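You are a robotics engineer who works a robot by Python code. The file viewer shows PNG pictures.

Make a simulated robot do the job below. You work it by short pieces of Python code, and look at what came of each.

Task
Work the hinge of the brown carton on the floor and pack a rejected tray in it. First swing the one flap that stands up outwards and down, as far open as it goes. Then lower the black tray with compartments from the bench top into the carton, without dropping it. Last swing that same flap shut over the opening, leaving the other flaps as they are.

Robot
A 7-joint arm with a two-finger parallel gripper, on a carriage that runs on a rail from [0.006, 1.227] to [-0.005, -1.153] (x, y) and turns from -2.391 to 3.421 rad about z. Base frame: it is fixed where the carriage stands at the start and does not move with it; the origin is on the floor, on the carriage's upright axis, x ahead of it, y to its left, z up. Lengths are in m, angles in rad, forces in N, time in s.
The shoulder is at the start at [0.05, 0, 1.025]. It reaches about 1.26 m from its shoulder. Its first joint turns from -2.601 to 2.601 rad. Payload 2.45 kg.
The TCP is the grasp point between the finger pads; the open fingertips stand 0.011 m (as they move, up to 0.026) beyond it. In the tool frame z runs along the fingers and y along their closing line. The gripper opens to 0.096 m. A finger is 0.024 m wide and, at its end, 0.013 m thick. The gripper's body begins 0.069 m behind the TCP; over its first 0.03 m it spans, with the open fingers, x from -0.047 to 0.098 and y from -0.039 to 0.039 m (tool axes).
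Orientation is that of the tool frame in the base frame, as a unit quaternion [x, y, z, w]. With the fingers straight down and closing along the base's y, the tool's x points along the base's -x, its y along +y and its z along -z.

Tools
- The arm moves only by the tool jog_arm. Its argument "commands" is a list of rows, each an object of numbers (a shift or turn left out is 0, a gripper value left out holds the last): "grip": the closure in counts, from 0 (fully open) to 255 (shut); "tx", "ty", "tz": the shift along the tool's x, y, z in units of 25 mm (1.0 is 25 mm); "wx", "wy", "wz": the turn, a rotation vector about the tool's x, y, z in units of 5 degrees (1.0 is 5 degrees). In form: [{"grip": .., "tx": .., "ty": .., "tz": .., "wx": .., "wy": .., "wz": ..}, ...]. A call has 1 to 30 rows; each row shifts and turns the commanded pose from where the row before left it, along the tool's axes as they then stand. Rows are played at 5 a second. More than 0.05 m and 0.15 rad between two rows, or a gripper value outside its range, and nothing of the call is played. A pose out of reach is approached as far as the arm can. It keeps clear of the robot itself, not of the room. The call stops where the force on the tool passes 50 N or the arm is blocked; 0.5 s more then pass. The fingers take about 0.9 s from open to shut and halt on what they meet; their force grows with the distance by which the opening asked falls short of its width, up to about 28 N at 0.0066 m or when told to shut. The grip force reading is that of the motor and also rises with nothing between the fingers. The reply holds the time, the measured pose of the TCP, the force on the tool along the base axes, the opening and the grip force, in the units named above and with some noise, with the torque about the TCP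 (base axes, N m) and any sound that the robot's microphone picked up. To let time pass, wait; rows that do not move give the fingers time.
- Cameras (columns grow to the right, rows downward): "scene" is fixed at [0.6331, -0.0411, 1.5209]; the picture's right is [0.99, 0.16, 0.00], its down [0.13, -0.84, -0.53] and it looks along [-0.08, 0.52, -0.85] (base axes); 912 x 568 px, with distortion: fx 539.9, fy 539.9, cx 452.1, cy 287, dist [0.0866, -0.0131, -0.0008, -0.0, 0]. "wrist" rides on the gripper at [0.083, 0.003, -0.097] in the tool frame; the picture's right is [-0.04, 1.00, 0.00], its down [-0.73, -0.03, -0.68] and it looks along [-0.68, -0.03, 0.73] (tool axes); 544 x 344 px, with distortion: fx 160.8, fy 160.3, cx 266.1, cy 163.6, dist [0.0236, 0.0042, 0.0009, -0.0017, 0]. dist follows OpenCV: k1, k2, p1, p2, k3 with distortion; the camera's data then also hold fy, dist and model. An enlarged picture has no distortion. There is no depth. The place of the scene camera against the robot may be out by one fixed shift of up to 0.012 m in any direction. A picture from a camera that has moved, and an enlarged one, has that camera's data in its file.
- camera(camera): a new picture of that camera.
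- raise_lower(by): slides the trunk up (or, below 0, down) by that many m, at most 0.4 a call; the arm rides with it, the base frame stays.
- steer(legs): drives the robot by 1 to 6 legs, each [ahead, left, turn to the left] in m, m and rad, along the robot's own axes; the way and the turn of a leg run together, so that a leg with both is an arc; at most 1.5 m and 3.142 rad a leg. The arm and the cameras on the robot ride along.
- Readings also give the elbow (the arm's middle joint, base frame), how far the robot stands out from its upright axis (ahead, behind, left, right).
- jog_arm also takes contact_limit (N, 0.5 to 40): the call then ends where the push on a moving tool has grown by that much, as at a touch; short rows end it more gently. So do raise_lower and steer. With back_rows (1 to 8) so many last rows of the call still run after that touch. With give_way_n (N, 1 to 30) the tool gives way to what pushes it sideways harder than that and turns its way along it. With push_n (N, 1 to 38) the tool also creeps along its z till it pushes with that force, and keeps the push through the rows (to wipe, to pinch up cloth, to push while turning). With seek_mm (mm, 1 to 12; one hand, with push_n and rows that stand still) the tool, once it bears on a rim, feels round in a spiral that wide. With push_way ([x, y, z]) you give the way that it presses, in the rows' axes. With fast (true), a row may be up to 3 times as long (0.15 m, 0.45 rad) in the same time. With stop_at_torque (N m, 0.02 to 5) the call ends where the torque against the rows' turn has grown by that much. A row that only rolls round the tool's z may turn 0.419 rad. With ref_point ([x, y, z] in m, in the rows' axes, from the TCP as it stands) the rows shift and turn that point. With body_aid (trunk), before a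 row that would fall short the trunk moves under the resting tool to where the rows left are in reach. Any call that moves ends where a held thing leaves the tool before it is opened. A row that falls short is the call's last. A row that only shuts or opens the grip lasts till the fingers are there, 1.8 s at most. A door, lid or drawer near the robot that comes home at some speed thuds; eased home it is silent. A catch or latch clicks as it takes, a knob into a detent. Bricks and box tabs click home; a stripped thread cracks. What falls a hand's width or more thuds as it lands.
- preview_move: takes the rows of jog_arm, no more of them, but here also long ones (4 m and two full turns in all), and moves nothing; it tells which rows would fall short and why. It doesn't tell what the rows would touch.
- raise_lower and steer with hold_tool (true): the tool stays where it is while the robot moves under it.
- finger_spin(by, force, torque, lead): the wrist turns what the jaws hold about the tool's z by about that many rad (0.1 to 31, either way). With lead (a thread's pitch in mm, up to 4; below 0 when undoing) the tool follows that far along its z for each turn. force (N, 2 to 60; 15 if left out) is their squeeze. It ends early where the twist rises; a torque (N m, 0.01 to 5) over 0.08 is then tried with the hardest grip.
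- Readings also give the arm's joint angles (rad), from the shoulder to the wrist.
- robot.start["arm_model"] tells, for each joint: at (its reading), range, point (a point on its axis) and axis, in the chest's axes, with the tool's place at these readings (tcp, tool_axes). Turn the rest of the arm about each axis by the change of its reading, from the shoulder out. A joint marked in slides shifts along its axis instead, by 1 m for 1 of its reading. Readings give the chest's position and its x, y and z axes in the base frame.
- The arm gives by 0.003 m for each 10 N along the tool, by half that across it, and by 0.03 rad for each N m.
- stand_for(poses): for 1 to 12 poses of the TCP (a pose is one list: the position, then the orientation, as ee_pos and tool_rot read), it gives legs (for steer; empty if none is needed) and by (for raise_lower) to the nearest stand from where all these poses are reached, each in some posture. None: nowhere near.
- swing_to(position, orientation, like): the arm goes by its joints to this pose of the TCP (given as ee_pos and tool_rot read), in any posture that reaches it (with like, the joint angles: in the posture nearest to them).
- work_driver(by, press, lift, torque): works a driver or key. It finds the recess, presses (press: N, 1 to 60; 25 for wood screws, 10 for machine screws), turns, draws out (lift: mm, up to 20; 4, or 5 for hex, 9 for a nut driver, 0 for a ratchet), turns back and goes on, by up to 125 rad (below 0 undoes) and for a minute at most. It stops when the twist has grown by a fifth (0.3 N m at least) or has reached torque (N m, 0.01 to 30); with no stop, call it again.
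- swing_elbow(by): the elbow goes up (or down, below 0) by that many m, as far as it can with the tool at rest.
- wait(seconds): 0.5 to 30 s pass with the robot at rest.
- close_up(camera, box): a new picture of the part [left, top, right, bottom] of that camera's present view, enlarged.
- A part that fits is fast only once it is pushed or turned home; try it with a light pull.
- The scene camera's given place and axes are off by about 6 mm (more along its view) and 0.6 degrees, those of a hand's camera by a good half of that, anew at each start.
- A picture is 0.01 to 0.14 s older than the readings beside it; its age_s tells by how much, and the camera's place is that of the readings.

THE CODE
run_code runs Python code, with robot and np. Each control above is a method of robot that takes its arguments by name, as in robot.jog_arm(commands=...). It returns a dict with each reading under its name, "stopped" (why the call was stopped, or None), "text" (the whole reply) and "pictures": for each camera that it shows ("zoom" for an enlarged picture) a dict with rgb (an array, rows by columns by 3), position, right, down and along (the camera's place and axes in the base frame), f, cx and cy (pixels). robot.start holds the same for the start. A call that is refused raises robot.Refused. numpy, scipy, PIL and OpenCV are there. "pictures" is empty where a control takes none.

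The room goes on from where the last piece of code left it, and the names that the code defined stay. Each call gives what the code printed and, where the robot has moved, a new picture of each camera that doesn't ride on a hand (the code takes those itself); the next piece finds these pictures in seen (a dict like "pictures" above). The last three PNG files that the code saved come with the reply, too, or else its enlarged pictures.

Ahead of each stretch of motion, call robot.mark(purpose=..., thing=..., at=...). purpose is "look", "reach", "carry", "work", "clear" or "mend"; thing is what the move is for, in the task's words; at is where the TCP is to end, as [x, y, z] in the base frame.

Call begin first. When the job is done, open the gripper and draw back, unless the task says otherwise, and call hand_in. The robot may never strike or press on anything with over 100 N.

Request:
begin()

```text
The code runs in /workdir/runs/start0.
t: 0.0
ee_pos: [0.217, 0.6013, 1.017]
tool_rot: [0.0, 1.0, 0.0, 0.0]
ft_force: [-1.1, -0.1, -0.6]
moment: [0.01, -0.01, -0.03]
finger_gap: 0.0956
gripper_force: 0.0
joint angles: [-1.3, 1.894, 0.099, 0.099, 0.0, -1.894, 1.3]
elbow: [0.1906, 0.5085, 1.2017]
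trunk travel left (down, up): [-0.53, 0.18]
robot x, y, heading: [0.0004, 0.0003, -0.006]
stands out: [0.264, 0.219, 1.437, 1.364]
chest position: [-0.0002, 0.0002, 1.0258]
chest axes: [[1.0, 0.0, 0.0], [0.0, 1.0, 0.0], [0.0, 0.0, 1.0]]
at 0 s; pictures: scene
```

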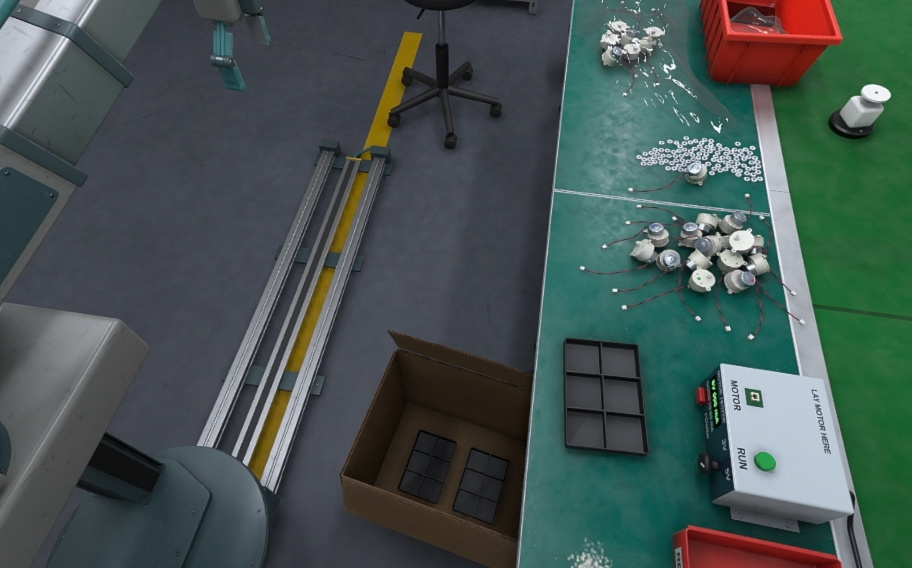

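```python
import json
from PIL import Image
s=robot.start
for k,v in s.items():
    if k!='pictures': print(k,v)
for k,p in s['pictures'].items():
    print(k,{a:b for a,b in p.items() if a!='rgb'})
r=robot.close_up(camera='scene',box=[320,310,580,568])
Image.fromarray(r['pictures']['zoom']['rgb']).save('a.png')
print({a:b for a,b in r['pictures']['zoom'].items() if a!='rgb'}, r['pictures']['zoom']['rgb'].shape)
z1=r['pictures']['zoom']
r=robot.close_up(camera='scene',box=[520,320,700,470])
z2=r['pictures']['zoom']
Image.fromarray(r['pictures']['zoom']['rgb']).save('b.png')
r=robot.camera(camera='wrist')
w0=r['pictures']['wrist']
Image.fromarray(r['pictures']['wrist']['rgb']).save('c.png')
print({a:b for a,b in r['pictures']['wrist'].items() if a!='rgb'})
```

```text
stopped None
text t: 0.0
ee_pos: [0.217, 0.6013, 1.017]
tool_rot: [0.0, 1.0, 0.0, 0.0]
ft_force: [-1.1, -0.1, -0.6]
moment: [0.01, -0.01, -0.03]
finger_gap: 0.0956
gripper_force: 0.0
joint angles: [-1.3, 1.894, 0.099, 0.099, 0.0, -1.894, 1.3]
elbow: [0.1906, 0.5085, 1.2017]
trunk travel left (down, up): [-0.53, 0.18]
robot x, y, heading: [0.0004, 0.0003, -0.006]
stands out: [0.264, 0.219, 1.437, 1.364]
chest position: [-0.0002, 0.0002, 1.0258]
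chest axes: [[1.0, 0.0, 0.0], [0.0, 1.0, 0.0], [0.0, 0.0, 1.0]]
t 0.0
ee_pos [0.217, 0.6013, 1.017]
tool_rot [0.0, 1.0, 0.0, 0.0]
ft_force [-1.1, -0.1, -0.6]
moment [0.01, -0.01, -0.03]
finger_gap 0.0956
gripper_force 0.0
joint angles [-1.3, 1.894, 0.099, 0.099, 0.0, -1.894, 1.3]
elbow [0.1906, 0.5085, 1.2017]
trunk travel left (down, up) [-0.53, 0.18]
robot x, y, heading [0.0004, 0.0003, -0.006]
stands out [0.264, 0.219, 1.437, 1.364]
chest position [-0.0002, 0.0002, 1.0258]
chest axes [[1.0, 0.0, 0.0], [0.0, 1.0, 0.0], [0.0, 0.0, 1.0]]
arm_model {'at': [-1.29992, 1.89316, 0.09879, 0.09879, 0.0, -1.89333, 1.30044], 'range': [[-2.56563, 2.56563], [0.66323, 2.40855], [0.0, 0.29671], [0.0, 0.29671], [-2.86234, 2.86234], [-2.00713, 2.00713], [-3.00197, 3.00197]], 'point': [[0.05, 0.0, -0.13], [0.05, 0.0, 0.0], [0.1614, 0.401, 0.139], [0.1915, 0.5096, 0.1767], [0.1915, 0.5096, 0.1767], [0.2169, 0.6009, 0.2083], [0.2169, 0.6009, 0.1433]], 'axis': [[0.0, 0.0, -1.0], [0.9635, -0.2676, 0.0], [0.2538, 0.9139, 0.3168], [0.2538, 0.9139, 0.3168], [0.2538, 0.9139, 0.3168], [0.9635, -0.2675, -0.0001], [-0.0001, -0.0001, -1.0]], 'slides': [False, False, True, True, False, False, False], 'tcp': [0.2169, 0.6009, -0.0083], 'tool_axes': [[-1.0, 0.0005, 0.0001], [0.0005, 1.0, -0.0001], [-0.0001, -0.0001, -1.0]]}
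scene {'position': array([ 0.6331, -0.0411,  1.5209]), 'right': array([0.9879, 0.1553, 0.    ]), 'down': array([ 0.1317, -0.8378, -0.5298]), 'along': array([-0.0823,  0.5234, -0.8481]), 'f': 539.9, 'cx': 452.1, 'cy': 287.0, 'fy': 539.9, 'dist': array([ 0.0866, -0.0131, -0.0008, -0.    ,  0.    ]), 'model': 'radial', 'age_s': 0.041}
wrist {'position': array([0.1348, 0.6038, 1.1127]), 'right': array([ 4.120e-02,  9.992e-01, -9.000e-04]), 'down': array([ 0.7339, -0.0298,  0.6786]), 'along': array([ 0.6781, -0.0286, -0.7345]), 'f': 160.8, 'cx': 266.1, 'cy': 163.6, 'fy': 160.3, 'dist': array([ 0.0236,  0.0042,  0.0009, -0.0017,  0.    ]), 'model': 'radial', 'age_s': 0.025}
{'position': array([ 0.6331, -0.0411,  1.5209]), 'right': array([0.9879, 0.1553, 0.    ]), 'down': array([ 0.1317, -0.8378, -0.5298]), 'along': array([-0.0823,  0.5234, -0.8481]), 'f': 1222.4, 'cx': 460.6, 'cy': -52.0, 'age_s': 0.041} (572, 912, 3)
{'position': array([0.1348, 0.6038, 1.1127]), 'right': array([ 4.120e-02,  9.992e-01, -9.000e-04]), 'down': array([ 0.7339, -0.0298,  0.6786]), 'along': array([ 0.6781, -0.0286, -0.7345]), 'f': 160.8, 'cx': 266.1, 'cy': 163.6, 'fy': 160.3, 'dist': array([ 0.0236,  0.0042,  0.0009, -0.0017,  0.    ]), 'model': 'radial', 'age_s': 0.025}
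at 0 s; pictures: a.png, b.png, c.png
```

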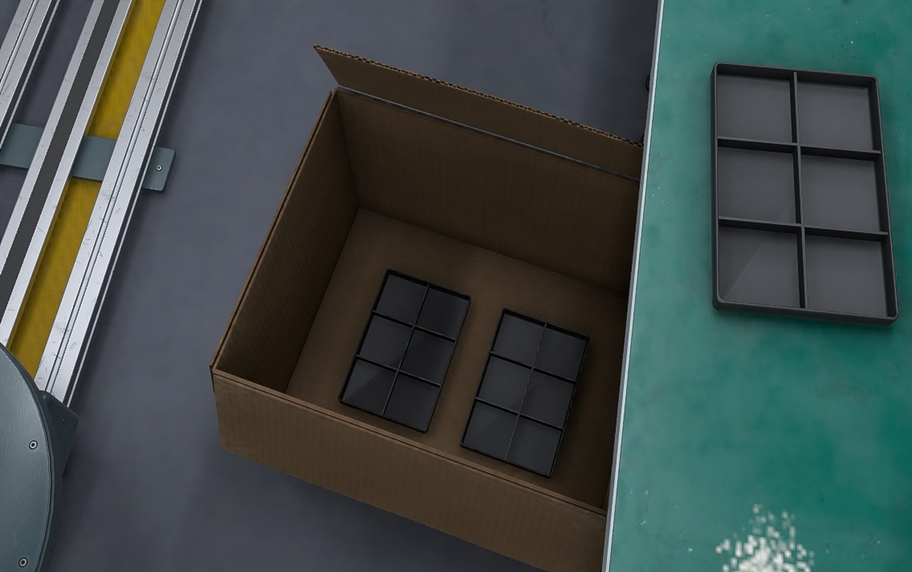

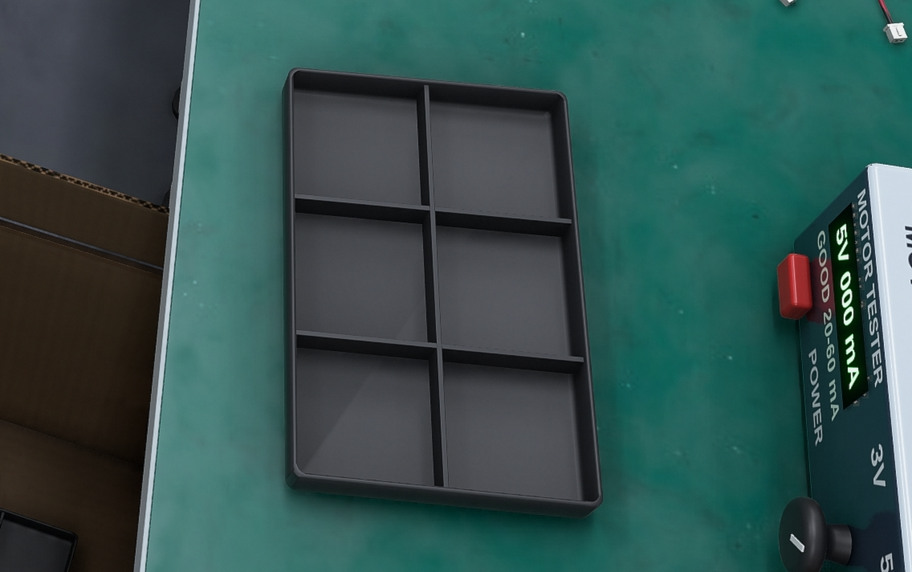

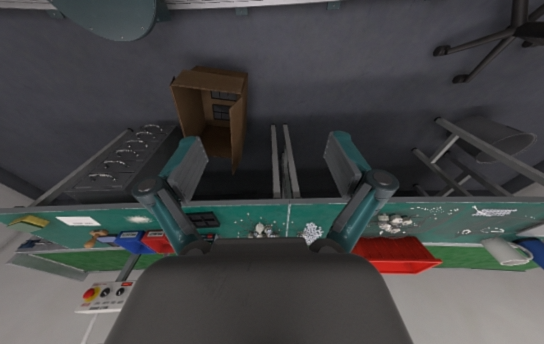

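```python
def zoom(cam,box,name=None,gam=1.0):
    r=robot.close_up(camera=cam,box=box)
    p=r['pictures']['zoom']
    if name:
        im=(255*(p['rgb']/255.)**gam).astype(np.uint8)
        Image.fromarray(im).save(name)
    return p
wz1=zoom('wrist',[140,55,300,185],'a.png',0.6)
wz2=zoom('wrist',[160,190,250,245],'b.png',0.6)
z3=zoom('scene',[330,320,550,568],'c.png',0.55)
for p in (wz1,wz2,z3): print({a:b for a,b in p.items() if a!='rgb'},p['rgb'].shape)
```

```text
{'position': array([0.1348, 0.6038, 1.1127]), 'right': array([ 4.120e-02,  9.992e-01, -9.000e-04]), 'down': array([ 0.7339, -0.0298,  0.6786]), 'along': array([ 0.6781, -0.0286, -0.7345]), 'f': 429.9, 'cx': 391.9, 'cy': 288.2, 'age_s': 0.025} (346, 544, 3)
{'position': array([0.1348, 0.6038, 1.1127]), 'right': array([ 4.120e-02,  9.992e-01, -9.000e-04]), 'down': array([ 0.7339, -0.0298,  0.6786]), 'along': array([ 0.6781, -0.0286, -0.7345]), 'f': 986.9, 'cx': 641.7, 'cy': -156.0, 'age_s': 0.025} (346, 544, 3)
{'position': array([ 0.6331, -0.0411,  1.5209]), 'right': array([0.9879, 0.1553, 0.    ]), 'down': array([ 0.1317, -0.8378, -0.5298]), 'along': array([-0.0823,  0.5234, -0.8481]), 'f': 1272.4, 'cx': 484.2, 'cy': -77.6, 'age_s': 0.041} (572, 912, 3)
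at 0 s; pictures: a.png, b.png, c.png
```

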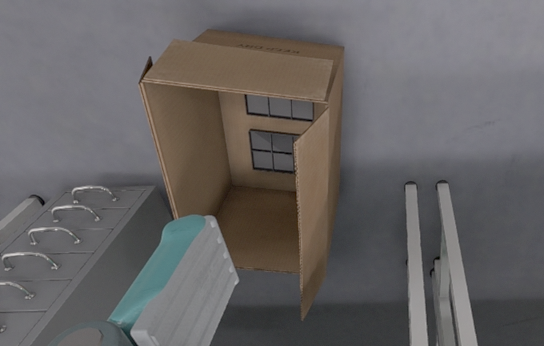

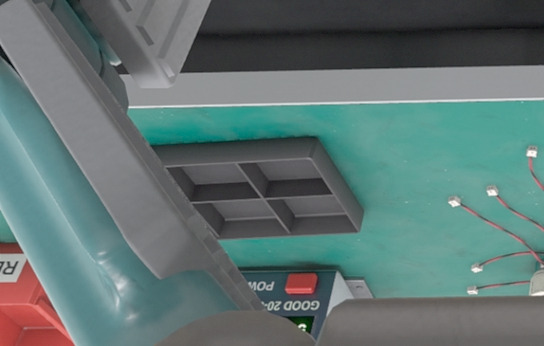

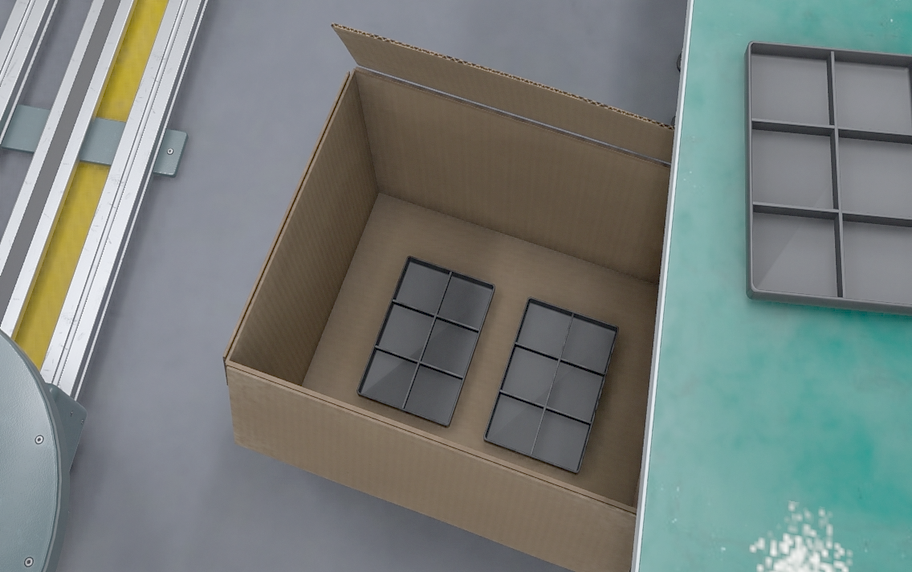

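```python
import cv2
from scipy.spatial.transform import Rotation as Rot
np.set_printoptions(precision=4,suppress=True)
def ray(p,u,v):
    if 'dist' in p:
        K=np.array([[p['f'],0,p['cx']],[0,p.get('fy',p['f']),p['cy']],[0,0,1]])
        x,y=cv2.undistortPoints(np.array([[[u,v]]],float),K,np.array(p['dist']))[0,0]
    else:
        x=(u-p['cx'])/p['f'];y=(v-p['cy'])/p['f']
    d=np.array(p['along'])+x*np.array(p['right'])+y*np.array(p['down'])
    return np.array(p['position']),d/np.linalg.norm(d)
def tri(*obs):
    A=np.zeros((3,3));b=np.zeros(3);rs=[]
    for p,u,v in obs:
        o,d=ray(p,u,v);M=np.eye(3)-np.outer(d,d);A+=M;b+=M@o;rs.append((o,M))
    X=np.linalg.solve(A,b)
    return X,[round(float(np.linalg.norm(M@(X-o))),4) for o,M in rs]
def onz(p,u,v,z):
    o,d=ray(p,u,v);return o+d*(z-o[2])/d[2]
def proj(p,X):
    q=np.array(X)-p['position'];c=np.array([q@p['right'],q@p['down'],q@p['along']])
    if 'dist' in p:
        K=np.array([[p['f'],0,p['cx']],[0,p.get('fy',p['f']),p['cy']],[0,0,1]])
        return cv2.projectPoints(c[None],np.zeros(3),np.zeros(3),K,np.array(p['dist']))[0][0,0]
    return np.array([p['cx']+p['f']*c[0]/c[2],p['cy']+p['f']*c[1]/c[2]])
print('flap top',tri((z3,332,25),(wz1,295,141)))
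print('hinge',tri((z3,356,67),(wz1,328,106)))
print('near rim',tri((z3,227,360),(wz1,141,82)))
print('tray far-left top',tri((z2,291,69),(wz2,316,137)), tri((z2,291,69),(wz2,311,157)))
print('tray far-right top',tri((z2,567,93),(wz2,358,232)))
print('in tray2 (-x,-y)',tri((z3,485,440),(wz1,250,130)))
print('in tray2 (+x,-y)',tri((z3,579,473),(wz1,253,169)))
print('in tray1 (+x,-y)',tri((z3,449,427),(wz1,247,114)))
a=zoom('wrist',[165,62,255,120],'a.png',0.6)
b=zoom('wrist',[190,115,270,180],'b.png',0.6)
c=zoom('scene',[375,322,465,382],'c.png',0.6)
```

```text
flap top (array([0.4083, 0.4545, 0.4974]), [0.0094, 0.0094])
hinge (array([0.4116, 0.4858, 0.3476]), [0.0083, 0.0083])
near rim (array([0.3578, 0.1838, 0.3577]), [0.0096, 0.0096])
tray far-left top (array([0.7438, 0.3589, 0.7524]), [0.0093, 0.0093]) (array([0.7442, 0.3558, 0.7645]), [0.0057, 0.0057])
tray far-right top (array([0.8544, 0.3619, 0.7648]), [0.0057, 0.0057])
in tray2 (-x,-y) (array([ 0.5871,  0.2153, -0.0003]), [0.0076, 0.0076])
in tray2 (+x,-y) (array([0.6951, 0.1963, 0.0051]), [0.0078, 0.0078])
in tray1 (+x,-y) (array([0.5442, 0.2212, 0.0052]), [0.0085, 0.0085])
at 0 s; pictures: a.png, b.png, c.png
```

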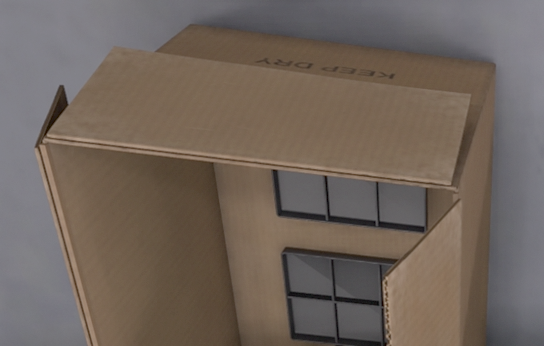

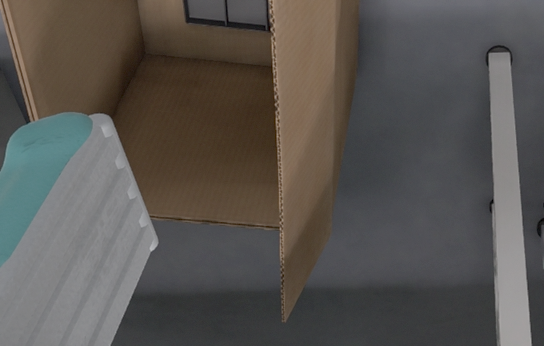

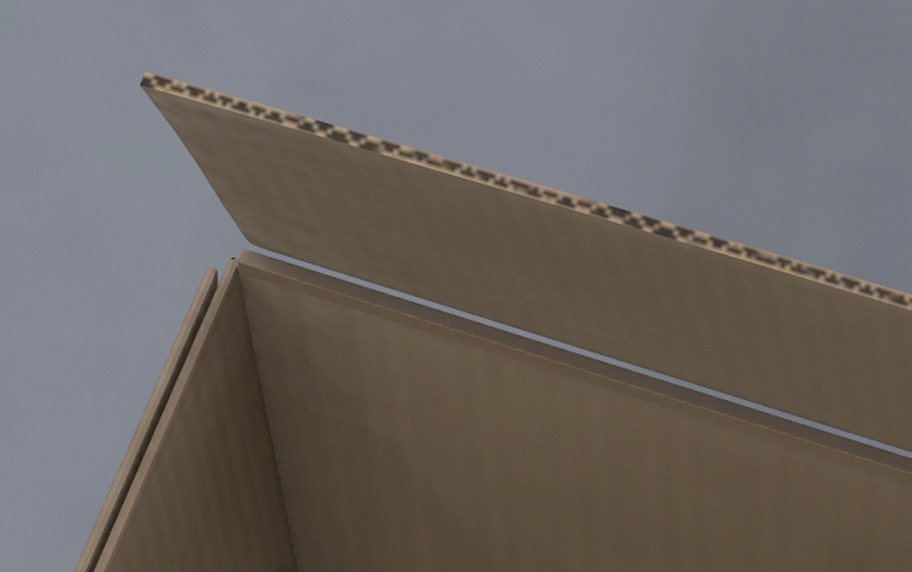

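```python
wa,wb,sc=a,b,c
g=zoom('scene',[160,0,320,100],'a.png',0.7)
sd=zoom('scene',[325,455,415,525],'b.png',0.55)
we=zoom('wrist',[110,100,430,300],'c.png',0.7)
```

```text
at 0 s; pictures: a.png, b.png, c.png
```

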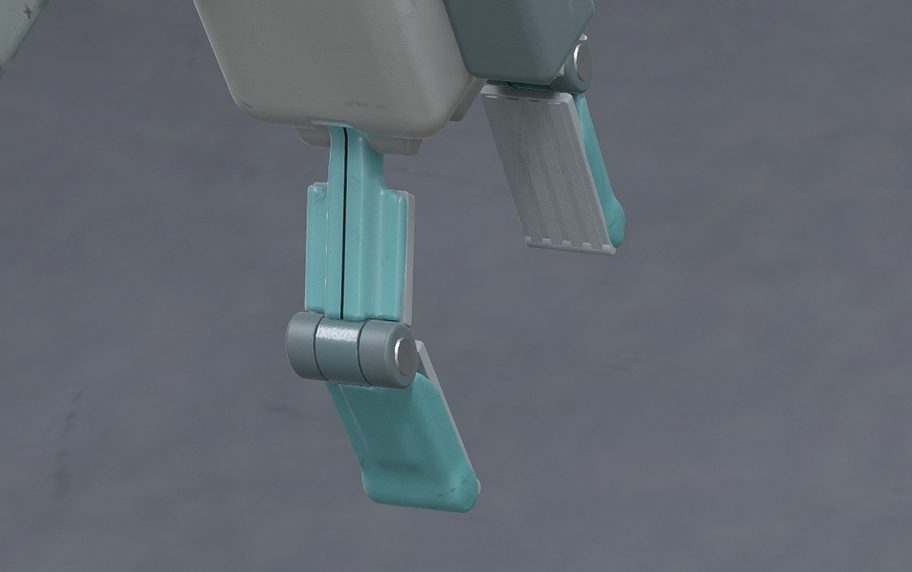

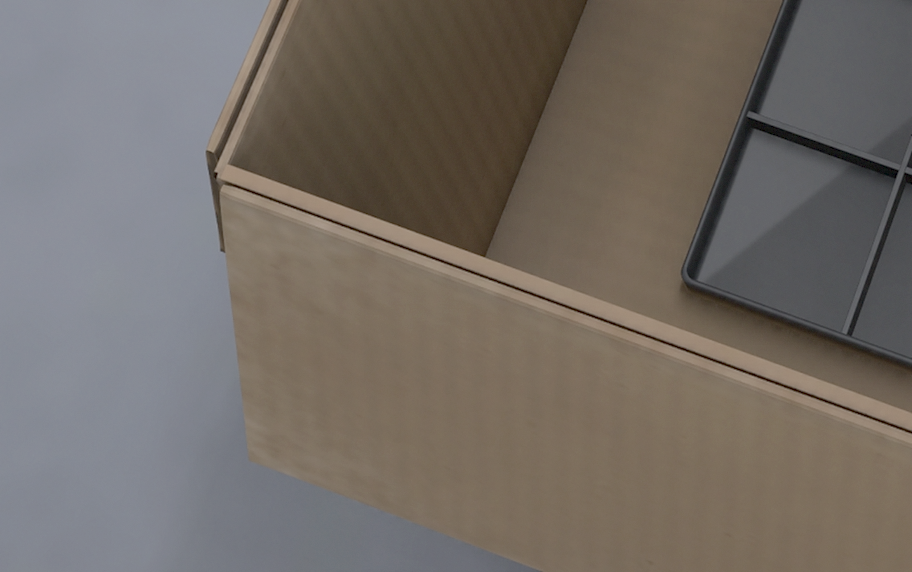

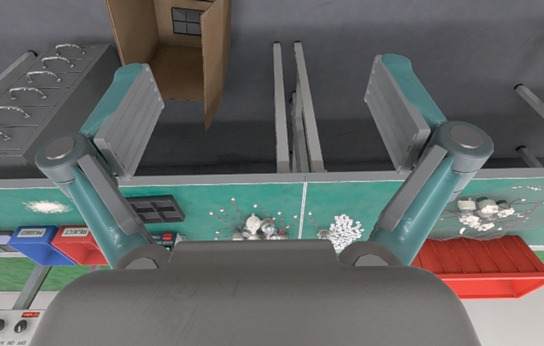

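```python
from scipy.optimize import least_squares
def tag(p,kind):
    p['kind']=kind; return p
for p in (z1,z2,z3,sc,g,sd): tag(p,'s')
for p in (w0,wz1,wz2,wa,wb,we): tag(p,'w')
def corr(p,P):
    e=P['cs'] if p['kind']=='s' else P['cw']
    R=np.array([p['right'],p['down'],p['along']]).T
    q=dict(p);q['position']=np.array(p['position'])+R@e[:3]
    R2=R@Rot.from_rotvec(e[3:]).as_matrix()
    q['right'],q['down'],q['along']=R2.T
    return q
# carton frame: origin = outer corner (-x,+y) on floor; u along hinge, v outward(+y)
names=['ox','oy','yaw','L','W','H','F','a0','aS','aN','tx','ty','tyaw','tw','tl','tz','th','u1','v1','y1','u2','v2','y2','zi']
x0=[0.41,0.485,-0.17,0.48,0.305,0.35,0.152,1.37,0.2,0.2,0.8,0.28,0.13,0.11,0.165,0.765,0.022,0.11,-0.15,0,0.27,-0.15,0,0.02]
def unpack(x):
    P=dict(zip(names,x));P['cs']=x[len(names):len(names)+6];P['cw']=x[len(names)+6:len(names)+12];return P
def C(P,u,v,z):
    c,s=np.cos(P['yaw']),np.sin(P['yaw']);return np.array([P['ox']+c*u-s*v,P['oy']+s*u+c*v,z])
def T(P,a,b,dz=0):
    c,s=np.cos(P['tyaw']),np.sin(P['tyaw']);u=a*P['tw']/2;v=b*P['tl']/2
    return np.array([P['tx']+c*u-s*v,P['ty']+s*u+c*v,P['tz']+dz])
def TI(P,i,a,b):
    y=P['y%d'%i];c,s=np.cos(y),np.sin(y);u=a*P['tw']/2;v=b*P['tl']/2
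    return C(P,P['u%d'%i]+c*u-s*v,P['v%d'%i]+s*u+c*v,P['zi'])
tcp0=np.array([0.217,0.6013,1.017])
obs=[
 (sc,143,79,lambda P:C(P,0.004,-P['F']*np.cos(P['a0']),P['H']+0.003+P['F']*np.sin(P['a0']))),
 (wa,385,279,lambda P:C(P,0.004,-P['F']*np.cos(P['a0']),P['H']+0.003+P['F']*np.sin(P['a0']))),
 (wb,284,322,lambda P:C(P,P['L']-0.004,-P['F']*np.cos(P['a0']),P['H']+0.003+P['F']*np.sin(P['a0']))),
 (sc,237,249,lambda P:C(P,0,0,P['H'])),
 (wa,460,189,lambda P:C(P,0,0,P['H'])),
 (sd,216,176,lambda P:C(P,0,-P['W'],P['H'])),
 (wa,42,139,lambda P:C(P,0,-P['W'],P['H'])),
 (wa,496,63,lambda P:C(P,0,0,0)),
 (wa,191,24,lambda P:C(P,0,-P['W'],0)),
 (z3,379,192,lambda P:C(P,0.004,-0.004,0.004)),
 (wb,146,54,lambda P:C(P,P['L']-0.004,-P['W']+0.004,0.004)),
 (wa,471,94,lambda P:C(P,-0.003-P['F']*np.sin(P['aS']),-0.005,P['H']-P['F']*np.cos(P['aS']))),
 (wa,115,46,lambda P:C(P,-0.003-P['F']*np.sin(P['aS']),-P['W']+0.005,P['H']-P['F']*np.cos(P['aS']))),
 (sd,222,252,lambda P:C(P,-0.003-P['F']*np.sin(P['aS']),-P['W']+0.005,P['H']-P['F']*np.cos(P['aS']))),
 (sd,249,460,lambda P:C(P,0.004,-P['W']-0.003-P['F']*np.sin(P['aN']),P['H']-P['F']*np.cos(P['aN']))),
 (wa,63,85,lambda P:C(P,0.004,-P['W']-0.003-P['F']*np.sin(P['aN']),P['H']-P['F']*np.cos(P['aN']))),
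 (z2,289,67,lambda P:T(P,-1,1)),(z2,567,92,lambda P:T(P,1,1)),(z2,603,508,lambda P:T(P,1,-1)),(z2,294,479,lambda P:T(P,-1,-1)),
 (wz2,311,156,lambda P:T(P,-1,1)),(wz2,359,232,lambda P:T(P,1,1)),
 (wz2,318,136,lambda P:T(P,-1,1,-P['th'])),(z2,285,489,lambda P:T(P,-1,-1,-P['th'])),(z2,588,518,lambda P:T(P,1,-1,-P['th'])),
 (z3,408,255,lambda P:TI(P,1,-1,1)),(z3,495,285,lambda P:TI(P,1,1,1)),(z3,449,427,lambda P:TI(P,1,1,-1)),(z3,357,394,lambda P:TI(P,1,-1,-1)),
 (z3,529,297,lambda P:TI(P,2,-1,1)),(z3,619,326,lambda P:TI(P,2,1,1)),(z3,579,474,lambda P:TI(P,2,1,-1)),(z3,483,440,lambda P:TI(P,2,-1,-1)),
 (wa,281,252,lambda P:TI(P,2,-1,-1)),(wa,290,342,lambda P:TI(P,2,1,-1)),(wa,276,217,lambda P:TI(P,1,1,-1)),(wa,427,233,lambda P:TI(P,1,1,1)),
 (g,528,246,lambda P:tcp0+[-0.012,0.0478,-0.011]),(g,616,254,lambda P:tcp0+[0.012,0.0478,-0.011]),(g,481,487,lambda P:tcp0+[0.012,-0.0478,-0.011]),
]
def res(x,show=False):
    P=unpack(x);r=[]
    for p,u,v,f in obs:
        q=corr(p,P);X=f(P);e=proj(q,X)-[u,v]
        d=(X-q['position'])@q['along']
        sig=np.hypot(1.2,0.0012*p['f']/d)
        r+=list(e/sig)
        if show: print(p['kind'],u,v,np.round(e,1),np.round(e/sig,1))
    r+=list(P['cs'][:3]/0.008)+list(P['cs'][3:]/0.008)+list(P['cw'][:3]/0.003)+list(P['cw'][3:]/0.005)
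    return np.array(r)
sol=least_squares(res,np.r_[x0,np.zeros(12)],loss='soft_l1')
res(sol.x,True);P=unpack(sol.x)
sdv=np.sqrt(np.diag(np.linalg.inv(sol.jac.T@sol.jac)))
for n,e in zip(names,sdv): print(n,round(P[n],4),'+-',round(e,4))
print(P['cs'],P['cw'])
S=corr(tag(robot.start['pictures']['scene'],'s'),P)
zb=P['tz']-P['th']
for uv in [(517,560),(533,370),(554,190),(573,10)]: print('bench edge',onz(S,*uv,zb))
W1=corr(wz1,P)
print('legs',onz(W1,411,184,0),onz(W1,443,184,0),'drawer',onz(W1,155,187,0.05),onz(W1,38,199,0))
```

```text
s 143 79 [-0.7  0.5] [-0.1  0.1]
w 385 279 [ 1.5 -3.8] [ 0.7 -1.8]
w 284 322 [-0.6  0.7] [-0.4  0.4]
s 237 249 [-3.1 -0.7] [-0.6 -0.1]
w 460 189 [-1.2  1.1] [-0.6  0.6]
s 216 176 [-1.6  0.4] [-0.3  0.1]
w 42 139 [0.5 1.4] [0.2 0.7]
w 496 63 [0.  1.1] [0.  0.7]
w 191 24 [0.1 0.4] [0.1 0.2]
s 379 192 [0.4 0.3] [0.2 0.2]
w 146 54 [ 0.  -0.5] [ 0.  -0.3]
w 471 94 [ 1.2 -0.7] [ 0.7 -0.4]
w 115 46 [-0.4  1.6] [-0.2  0.9]
s 222 252 [-0.7 -0.7] [-0.2 -0.1]
s 249 460 [1.8 1.2] [0.4 0.3]
w 63 85 [ 0.2 -2.2] [ 0.1 -1.2]
s 289 67 [ 0.6 -1. ] [ 0.2 -0.3]
s 567 92 [-1.1 -0.5] [-0.3 -0.2]
s 603 508 [-0.7  1. ] [-0.2  0.3]
s 294 479 [-0.8 -1.6] [-0.2 -0.5]
w 311 156 [0.2 0.6] [0.1 0.3]
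w 359 232 [ 1.4 -0.4] [ 0.7 -0.2]
w 318 136 [-1.2 -0.1] [-0.6 -0.1]
s 285 489 [0.6 0.4] [0.2 0.1]
s 588 518 [1.3 2.5] [0.4 0.7]
s 408 255 [-0.3  0.5] [-0.2  0.3]
s 495 285 [ 0.4 -0.4] [ 0.3 -0.3]
s 449 427 [ 0.  -0.5] [ 0.  -0.3]
s 357 394 [-0.3 -0.1] [-0.2 -0.1]
s 529 297 [-0.4 -0.5] [-0.2 -0.3]
s 619 326 [0.4 0.7] [0.2 0.4]
s 579 474 [ 0.4 -0.3] [ 0.2 -0.2]
s 483 440 [ 0.8 -0.2] [ 0.5 -0.1]
w 281 252 [-1.   0.4] [-0.7  0.3]
w 290 342 [ 0.3 -2.6] [ 0.2 -1.7]
w 276 217 [ 0.6 -0. ] [ 0.4 -0. ]
w 427 233 [-1.3  0.3] [-0.8  0.2]
s 528 246 [ 0.  -0.7] [ 0.  -0.1]
s 616 254 [-1.7  0.8] [-0.4  0.2]
s 481 487 [3.1 0.1] [0.6 0. ]
ox 0.4059 +- 0.0031
oy 0.4834 +- 0.0036
yaw -0.1586 +- 0.0051
L 0.3987 +- 0.0029
W 0.3079 +- 0.0014
H 0.3539 +- 0.0023
F 0.15 +- 0.0017
a0 1.3635 +- 0.0098
aS 0.1654 +- 0.0076
aN 0.2708 +- 0.0079
tx 0.7973 +- 0.0042
ty 0.2776 +- 0.0043
tyaw 0.0657 +- 0.0077
tw 0.1104 +- 0.0009
tl 0.167 +- 0.0011
tz 0.7695 +- 0.0031
th 0.0155 +- 0.0017
u1 0.1235 +- 0.0014
v1 -0.1549 +- 0.0015
y1 0.0064 +- 0.0084
u2 0.2752 +- 0.0018
v2 -0.155 +- 0.0015
y2 0.0052 +- 0.009
zi 0.0201 +- 0.0037
[-0.0081  0.0034 -0.0033  0.001  -0.0038 -0.0116] [ 0.0013  0.0007  0.003  -0.0071  0.0008  0.0004]
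bench edge [0.6956 0.0425 0.754 ]
bench edge [0.6944 0.3009 0.754 ]
bench edge [0.7006 0.6718 0.754 ]
bench edge [0.7019 1.2443 0.754 ]
legs [0.7683 0.6343 0.    ] [0.7721 0.7265 0.    ] drawer [ 0.7202 -0.076   0.05  ] [ 0.7727 -0.4715  0.    ]
at 0 s; pictures: none, as the robot has not moved
```

```python
U=np.array([np.cos(P['yaw']),np.sin(P['yaw']),0]);V=np.array([-U[1],U[0],0]);Z=np.array([0,0,1.])
def Cw(u,v,z): return C(P,u,v,z)
def toC(X): d=np.array(X)-Cw(0,0,0); return np.array([d@U,d@V,d[2]])
state={'p':np.array(robot.start['ee_pos']),'R':Rot.from_quat(robot.start['tool_rot'])}
def rows_for(poses,grip=None,p=None,R=None):
    p=state['p'] if p is None else p;R=state['R'] if R is None else R;rows=[]
    for i,(q,Q) in enumerate(poses):
        t=R.inv().apply(q-p)/0.025;w=np.degrees((R.inv()*Q).as_rotvec())/5
        row=dict(zip(['tx','ty','tz','wx','wy','wz'],map(float,np.r_[t,w])))
        if grip is not None:
            gi=grip[i] if hasattr(grip,'__len__') else grip
            if gi is not None: row['grip']=float(gi)
        rows.append(row);p,R=q,Q
    return rows
def brief(r):
    print('t',r['t'],'stopped',r['stopped'],'pos',r['ee_pos'],'C',toC(r['ee_pos']),'F',r['ft_force'],'M',r['moment'],'gap',r['finger_gap'],r['gripper_force'],'q',r['joint angles'],'chest',r['chest position'][2])
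def go(poses,grip=None,full=False,**kw):
    global last
    r=robot.jog_arm(commands=rows_for(poses,grip),**kw);last=r
    if r['stopped']: state['p']=np.array(r['ee_pos']);state['R']=Rot.from_quat(r['tool_rot'])
    else: state['p'],state['R']=poses[-1]
    print(r['text']) if full or r['stopped'] else brief(r)
    ex={k:v for k,v in r.items() if k not in robot.start}
    if ex: print(ex)
    print(' err',np.array(r['ee_pos'])-poses[-1][0],(Rot.from_quat(r['tool_rot'])*poses[-1][1].inv()).as_rotvec())
    return r
def ease(n,k=3):
    w=np.minimum(1,np.minimum(np.arange(1,n+1),np.arange(n,0,-1))/(k+0.5));return np.cumsum(w)/w.sum()
def rounded(pts,rad=0.08):
    pts=[np.array(p,float) for p in pts];out=[pts[0]]
    for i in range(1,len(pts)-1):
        a,b,c=pts[i-1:i+2];rr=rad[i-1] if hasattr(rad,'__len__') else rad
        l1=np.linalg.norm(b-a);l2=np.linalg.norm(c-b)
        A=b+(a-b)*min(rr/l1,0.5 if i>1 else 0.9);B=b+(c-b)*min(rr/l2,0.5 if i<len(pts)-2 else 0.9)
        for t in np.linspace(0,1,15): out.append((1-t)**2*A+2*t*(1-t)*b+t*t*B)
    out.append(pts[-1]);return np.array(out)
def path(pts,R1,step=0.04,rad=0.08,rs=(0,1),n=None,p0=None,R0=None):
    p0=state['p'] if p0 is None else p0;R0=state['R'] if R0 is None else R0
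    c=rounded([p0]+list(pts),rad);s=np.r_[0,np.cumsum(np.linalg.norm(np.diff(c,axis=0),axis=1))]
    rv=(R1*R0.inv()).as_rotvec()
    if n is None: n=int(np.ceil(max(s[-1]/step,np.linalg.norm(rv)/0.135/(rs[1]-rs[0]))))+3
    out=[]
    for e in ease(n):
        q=np.array([np.interp(e*s[-1],s,c[:,k]) for k in range(3)])
        f=np.clip((e-rs[0])/(rs[1]-rs[0]),0,1)
        out.append((q,Rot.from_rotvec(rv*f)*R0))
    return out
def frame(x,z): x=np.array(x,float);z=np.array(z,float);return Rot.from_matrix(np.array([x,np.cross(z,x),z]).T)
HZ=P['H']+0.001
def open_pose(adeg,r=0.12,u=0.08,clear=0.0):
    a=np.radians(adeg);phi=np.radians(np.interp(adeg,[110,250],[0,33]))
    d=-np.cos(a)*V+np.sin(a)*Z;n=-np.sin(a)*V-np.cos(a)*Z
    R=frame(-U,-np.sin(phi)*V-np.cos(phi)*Z);zt=R.apply([0,0,1])
    ctr=Cw(u,0.001,HZ)+r*d+(0.014+0.002+clear)*n     # centre of the shut fingertips, taken as a 14 mm round
    return ctr-0.013*zt,R
pre=open_pose(78,clear=0.02)
above=pre[0]+np.array([0,0,0.09])
app=path([above+[0,0,0.08],above],pre[1],step=0.042)
arc=[open_pose(a) for a in np.linspace(78,268,20)]
print(len(app),pre[0],toC(pre[0]))
print(robot.preview_move(commands=rows_for(app))['text'])
print(robot.preview_move(commands=rows_for([app[-1],pre]+arc))['text'])
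```

```text
17 [0.4756 0.4124 0.4778] [ 0.08   -0.0592  0.4778]
every row is in reach
would fall short: row 16, 17, 18, 19, 20, 21, 22 (row 16: the arm would meet the robot's body; short by 0.014 m and 0.017 rad; the last pose is in reach with the trunk moved by -0.15 m; with body_aid the robot looks for a place from which the rows are in reach)
at 0 s; pictures: scene
```

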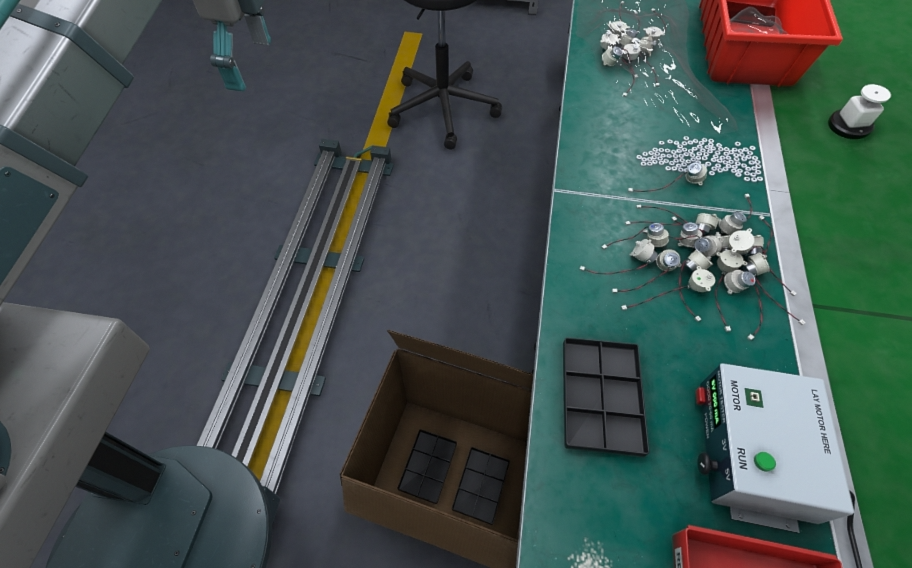

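```python
Rd=Rot.from_quat([0,1,0,0])
sh=np.array([0.05,0,1.0258])
def pv(poses): return robot.preview_move(commands=rows_for(poses))['text']
for az in (0,15,30,45,60,75,90):
    for Ln in (0.9,):
        out=[]
        for el in (25,30,35,40,45,50):
            a,e=np.radians([az,el]);w=sh+Ln*np.array([np.cos(a)*np.cos(e),np.sin(a)*np.cos(e),-np.sin(e)])
            t=pv([(w-[0,0,0.2166],Rd)])
            out.append((el,'ok' if t.startswith('every') else t[24:110]))
        print(az,Ln,[o for o in out if o[1]=='ok'][-1:],[o for o in out if o[1]!='ok'][:2])
Rt=frame(V,-Z)
for u in (0.1235,0.2,0.275):
    print(u,pv([(Cw(u,-0.155,0.05),Rt)]))
    print(robot.stand_for(poses=[list(map(float,np.r_[Cw(u,-0.155,0.05),Rt.as_quat()]))])['text'])
```

```text
0 0.9 [(50, 'ok')] []
15 0.9 [(45, 'ok')] [(50, "(row 1: the arm would meet the robot's body; short by 0.12 m and 0.0 rad; the last pos")]
30 0.9 [(40, 'ok')] [(45, "(row 1: the arm would meet the robot's body; short by 0.076 m and 0.0 rad; the last po"), (50, "(row 1: the arm would meet the robot's body; short by 0.292 m and 0.0 rad; the last po")]
45 0.9 [(35, 'ok')] [(40, "(row 1: the arm would meet the robot's body; short by 0.123 m and 0.0 rad; the last po"), (45, "(row 1: the arm would meet the robot's body; short by 0.274 m and 0.0 rad; the last po")]
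60 0.9 [(25, 'ok')] [(30, "(row 1: the arm would meet the robot's body; short by 0.033 m and 0.0 rad; the last po"), (35, "(row 1: the arm would meet the robot's body; short by 0.134 m and 0.0 rad; the last po")]
75 0.9 [(25, 'ok')] [(30, "(row 1: the arm would meet the robot's body; short by 0.026 m and 0.0 rad; the last po"), (35, "(row 1: the arm would meet the robot's body; short by 0.125 m and 0.0 rad; the last po")]
90 0.9 [(30, 'ok')] [(35, "(row 1: the arm would meet the robot's body; short by 0.094 m and 0.0 rad; the last po"), (40, "(row 1: the arm would meet the robot's body; short by 0.191 m and 0.0 rad; the last po")]
0.1235 would fall short: row 1 (row 1: the arm would meet the robot's body; short by 0.449 m and 0.75 rad; the last pose is in reach with the trunk moved by -0.3 m; with body_aid the robot looks for a place from which the rows are in reach)
legs: []
by: -0.3
0.2 would fall short: row 1 (row 1: the arm would meet the robot's body; short by 0.369 m and 0.593 rad; the last pose is in reach with the trunk moved by -0.2 m; with body_aid the robot looks for a place from which the rows are in reach)
legs: []
by: -0.2
0.275 would fall short: row 1 (row 1: the arm would meet the robot's body; short by 0.228 m and 0.349 rad; the last pose is in reach with the trunk moved by -0.1 m; with body_aid the robot looks for a place from which the rows are in reach)
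legs: []
by: -0.3
at 0 s; pictures: scene
```

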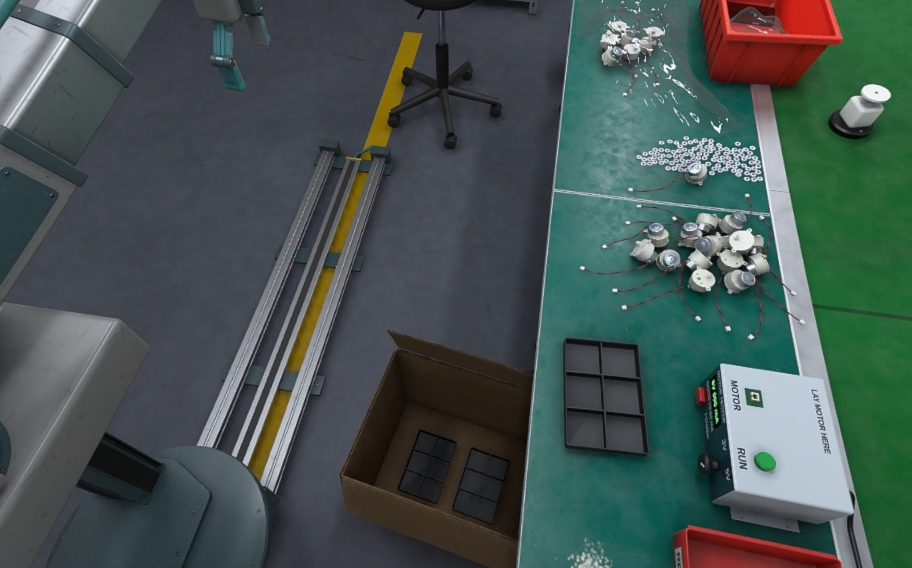

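```python
robot.mark(purpose='reach',thing='upright flap of the brown carton',at=[float(x) for x in pre[0]])
r=robot.steer(legs=[[0,0,0.5]],hold_tool=True);print(r['text'])
def sync(r): state['p']=np.array(r['ee_pos']);state['R']=Rot.from_quat(r['tool_rot'])
sync(r)
app=path([above+[0,0,0.08],above],pre[1],step=0.042)
t=pv([app[-1],pre]+arc);print(t)
if pv(app).startswith('every'):
    r=go(app,grip=255)
    w1=tag(robot.camera(camera='wrist')['pictures']['wrist'],'w')
    def save(p,name,gam=0.65,scale=2,pts=None):
        im=(255*(p['rgb']/255.)**gam).astype(np.uint8)
        im=cv2.resize(im,None,fx=scale,fy=scale,interpolation=cv2.INTER_CUBIC)
        if pts is not None:
            q=corr(p,P)
            for X in pts:
                if (X-q['position'])@q['along']>0.01:
                    uv=(proj(q,X)+0.5)*scale-0.5
                    if np.all(np.abs(uv)<5000): cv2.circle(im,(int(round(uv[0])),int(round(uv[1]))),3,(255,0,0),1)
        Image.fromarray(im).save(name)
    def flap_pt(u,adeg,r=None):
        a=np.radians(adeg);r=P['F']+0.002 if r is None else r
        return Cw(u,0.001-r*np.cos(a),HZ+r*np.sin(a))
    def model_pts(a): return [Cw(0,0,P['H']),Cw(P['L'],0,P['H']),Cw(0,-P['W'],P['H']),Cw(P['L'],-P['W'],P['H']),flap_pt(0.004,a),flap_pt(P['L']-0.004,a)]+[TI(P,i,s1,s2) for i in (1,2) for s1 in (-1,1) for s2 in (-1,1)]
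    save(w1,'a.png',pts=model_pts(78))
```

```text
t: 4.5
ee_pos: [0.2194, 0.6002, 1.0173]
tool_rot: [0.003, 1.0, 0.002, -0.001]
ft_force: [-0.2, -0.9, 1.2]
moment: [-0.01, 0.02, -0.01]
finger_gap: 0.0956
gripper_force: 0.0
joint angles: [-0.778, 1.904, 0.089, 0.089, 0.005, -1.901, 1.283]
elbow: [0.1931, 0.5099, 1.2008]
trunk travel left (down, up): [-0.53, 0.18]
robot x, y, heading: [-0.004, 0.001, 0.502]
stands out: [0.797, 0.762, 1.319, 1.254]
chest position: [-0.0002, 0.0002, 1.0258]
chest axes: [[0.8791, 0.4766, 0.0], [-0.4766, 0.8791, 0.0], [0.0, 0.0, 1.0]]
every row is in reach
t 8.4 stopped None pos [0.4721, 0.4127, 0.5666] C [ 0.0765 -0.0594  0.5666] F [-0.8, -0.4, 0.9] M [-0.03, -0.01, 0.01] gap 0.0 23.1 q [-0.239, 1.175, 0.084, 0.084, 0.002, -1.18, 0.894] chest 1.0258
{"joints allow a turn about the tool's z of": [2.094, -3.84]}
 err [-0.0035  0.0003 -0.0012] [-0.0035  0.0063  0.0005]
at 8 s; pictures: scene, a.png
```

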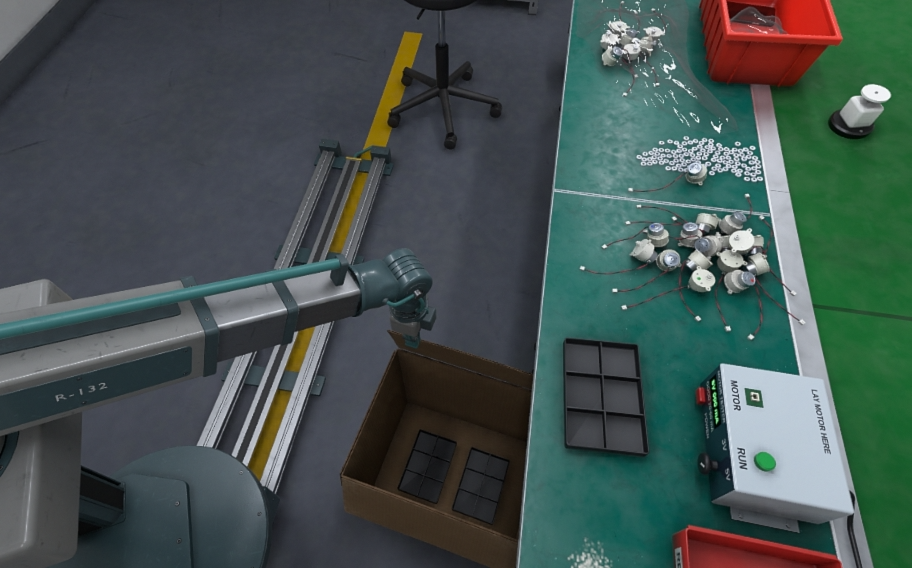

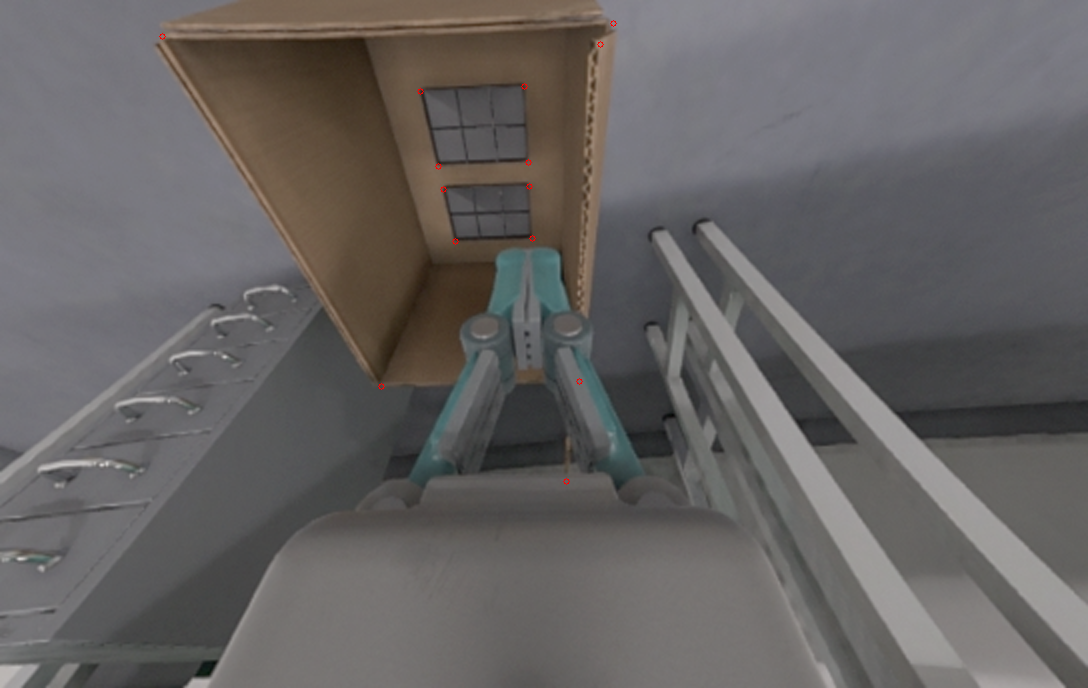

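```python
w1a=tag(zoom('wrist',[260,0,340,50]),'w');save(w1a,'a.png',scale=1,pts=model_pts(78))
w1b=tag(zoom('wrist',[60,0,310,200]),'w');save(w1b,'b.png',scale=2,pts=model_pts(78))
s1=tag(zoom('scene',[260,230,460,370]),'s')
Rm=Rot.from_quat(last['tool_rot']);pm=np.array(last['ee_pos'])
save(s1,'c.png',scale=1,pts=[pm+Rm.apply(o) for o in ([0,0,0],[0,0,0.025],[0,0,-0.2166],[-0.05,0,-0.2166],[0.098,-0.039,-0.069])])
```

```text
at 8 s; pictures: a.png, b.png, c.png
```

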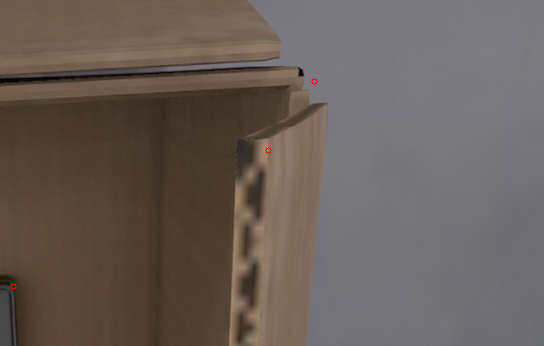

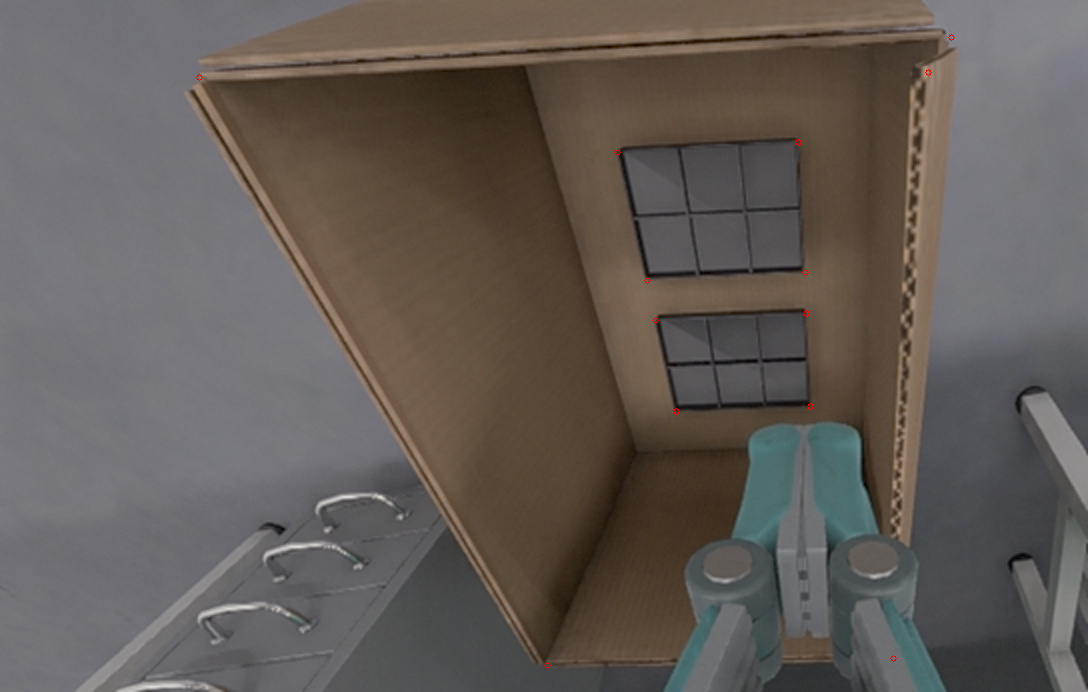

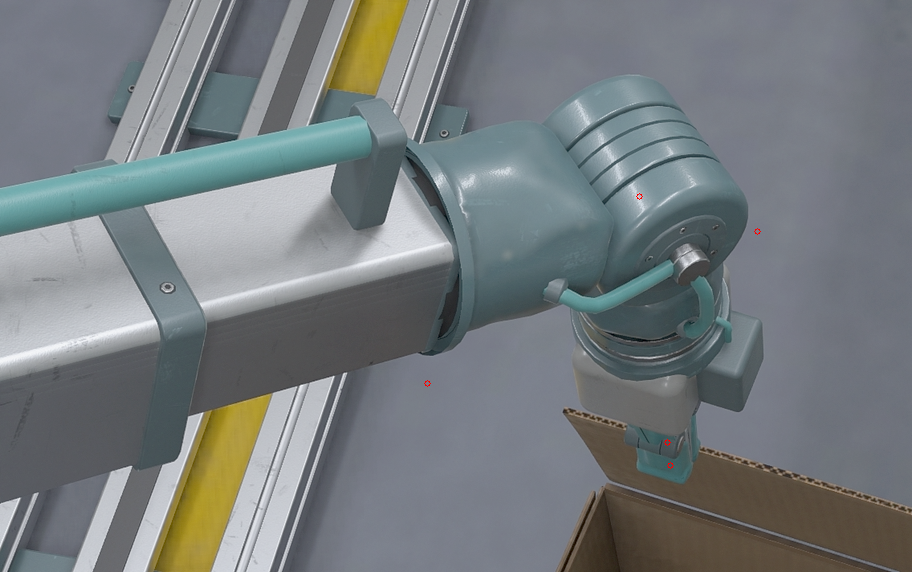

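```python
obs+=[(w1a,309,66,lambda P:C(P,0,0,P['H'])),
 (w1a,250,140,lambda P:C(P,0.004,-P['F']*np.cos(P['a0']),P['H']+0.003+P['F']*np.sin(P['a0']))),
 (w1b,97,37,lambda P:C(P,0,-P['W'],P['H'])),(w1b,269,332,lambda P:C(P,P['L'],-P['W'],P['H'])),
 (w1b,309,73.5,lambda P:TI(P,1,-1,-1)),(w1b,399,68.5,lambda P:TI(P,1,-1,1)),(w1b,323.5,139,lambda P:TI(P,1,1,-1)),(w1b,402,135,lambda P:TI(P,1,1,1)),
 (w1b,338.5,205,lambda P:TI(P,2,1,-1)),(w1b,404.5,202.5,lambda P:TI(P,2,1,1)),(w1b,318,225.5,lambda P:C(P,P['L']-0.004,-P['W']+0.004,0.004))]
def refit():
    global sol,P,U,V,HZ
    sol=least_squares(res,sol.x,loss='soft_l1');P=unpack(sol.x)
    sdv=np.sqrt(np.diag(np.linalg.inv(sol.jac.T@sol.jac)))
    print({n:(round(float(P[n]),4),round(float(e),4)) for n,e in zip(names,sdv)},P['cs'],P['cw'],sol.cost)
    U=np.array([np.cos(P['yaw']),np.sin(P['yaw']),0]);V=np.array([-U[1],U[0],0]);HZ=P['H']+0.002
refit()
pre=open_pose(78,clear=0.018);c0=open_pose(78,clear=0.002)
dn=path([pre[0]+[0,0,0.004],c0[0]],c0[1],step=0.025,rad=0.02)
arc=[open_pose(78+e*(235-78)) for e in ease(22,2)]
print(len(dn),pv(dn+arc))
robot.mark(purpose='work',thing='upright flap of the brown carton: swing it outwards and down',at=[float(x) for x in open_pose(262)[0]])
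r=go(dn+arc)
w2=tag(robot.camera(camera='wrist')['pictures']['wrist'],'w');save(w2,'a.png',pts=model_pts(235))
```

```text
{'ox': (0.4049, 0.0022), 'oy': (0.4833, 0.0028), 'yaw': (-0.1609, 0.0039), 'L': (0.3977, 0.0022), 'W': (0.3079, 0.0011), 'H': (0.3534, 0.0021), 'F': (0.15, 0.0016), 'a0': (1.3629, 0.0076), 'aS': (0.1659, 0.0075), 'aN': (0.2701, 0.0077), 'tx': (0.7966, 0.003), 'ty': (0.277, 0.0036), 'tyaw': (0.0637, 0.0072), 'tw': (0.1107, 0.0009), 'tl': (0.1671, 0.001), 'tz': (0.7679, 0.0027), 'th': (0.0154, 0.0017), 'u1': (0.1227, 0.0011), 'v1': (-0.1543, 0.0012), 'y1': (0.006, 0.0073), 'u2': (0.2749, 0.0015), 'v2': (-0.1547, 0.0013), 'y2': (0.0063, 0.0086), 'zi': (0.0183, 0.0035)} [-0.0088  0.0044 -0.0031  0.0015 -0.0039 -0.0096] [ 0.0023  0.0006  0.0041 -0.0056 -0.0012  0.0014] 14.49933952985178
7 every row is in reach
t 14.5 stopped None pos [0.4947, 0.5564, 0.2778] C [0.0769 0.0865 0.2778] F [0.4, 0.3, -0.5] M [0.0, 0.0, 0.0] gap 0.0 22.3 q [-0.44, 0.956, 0.255, 0.255, -0.223, -1.428, 1.183] chest 1.0258
{"joints allow a turn about the tool's z of": [1.745, -4.189]}
 err [-0.0035 -0.0023  0.0002] [ 0.0012  0.0028 -0.0014]
at 15 s; pictures: scene, a.png
```

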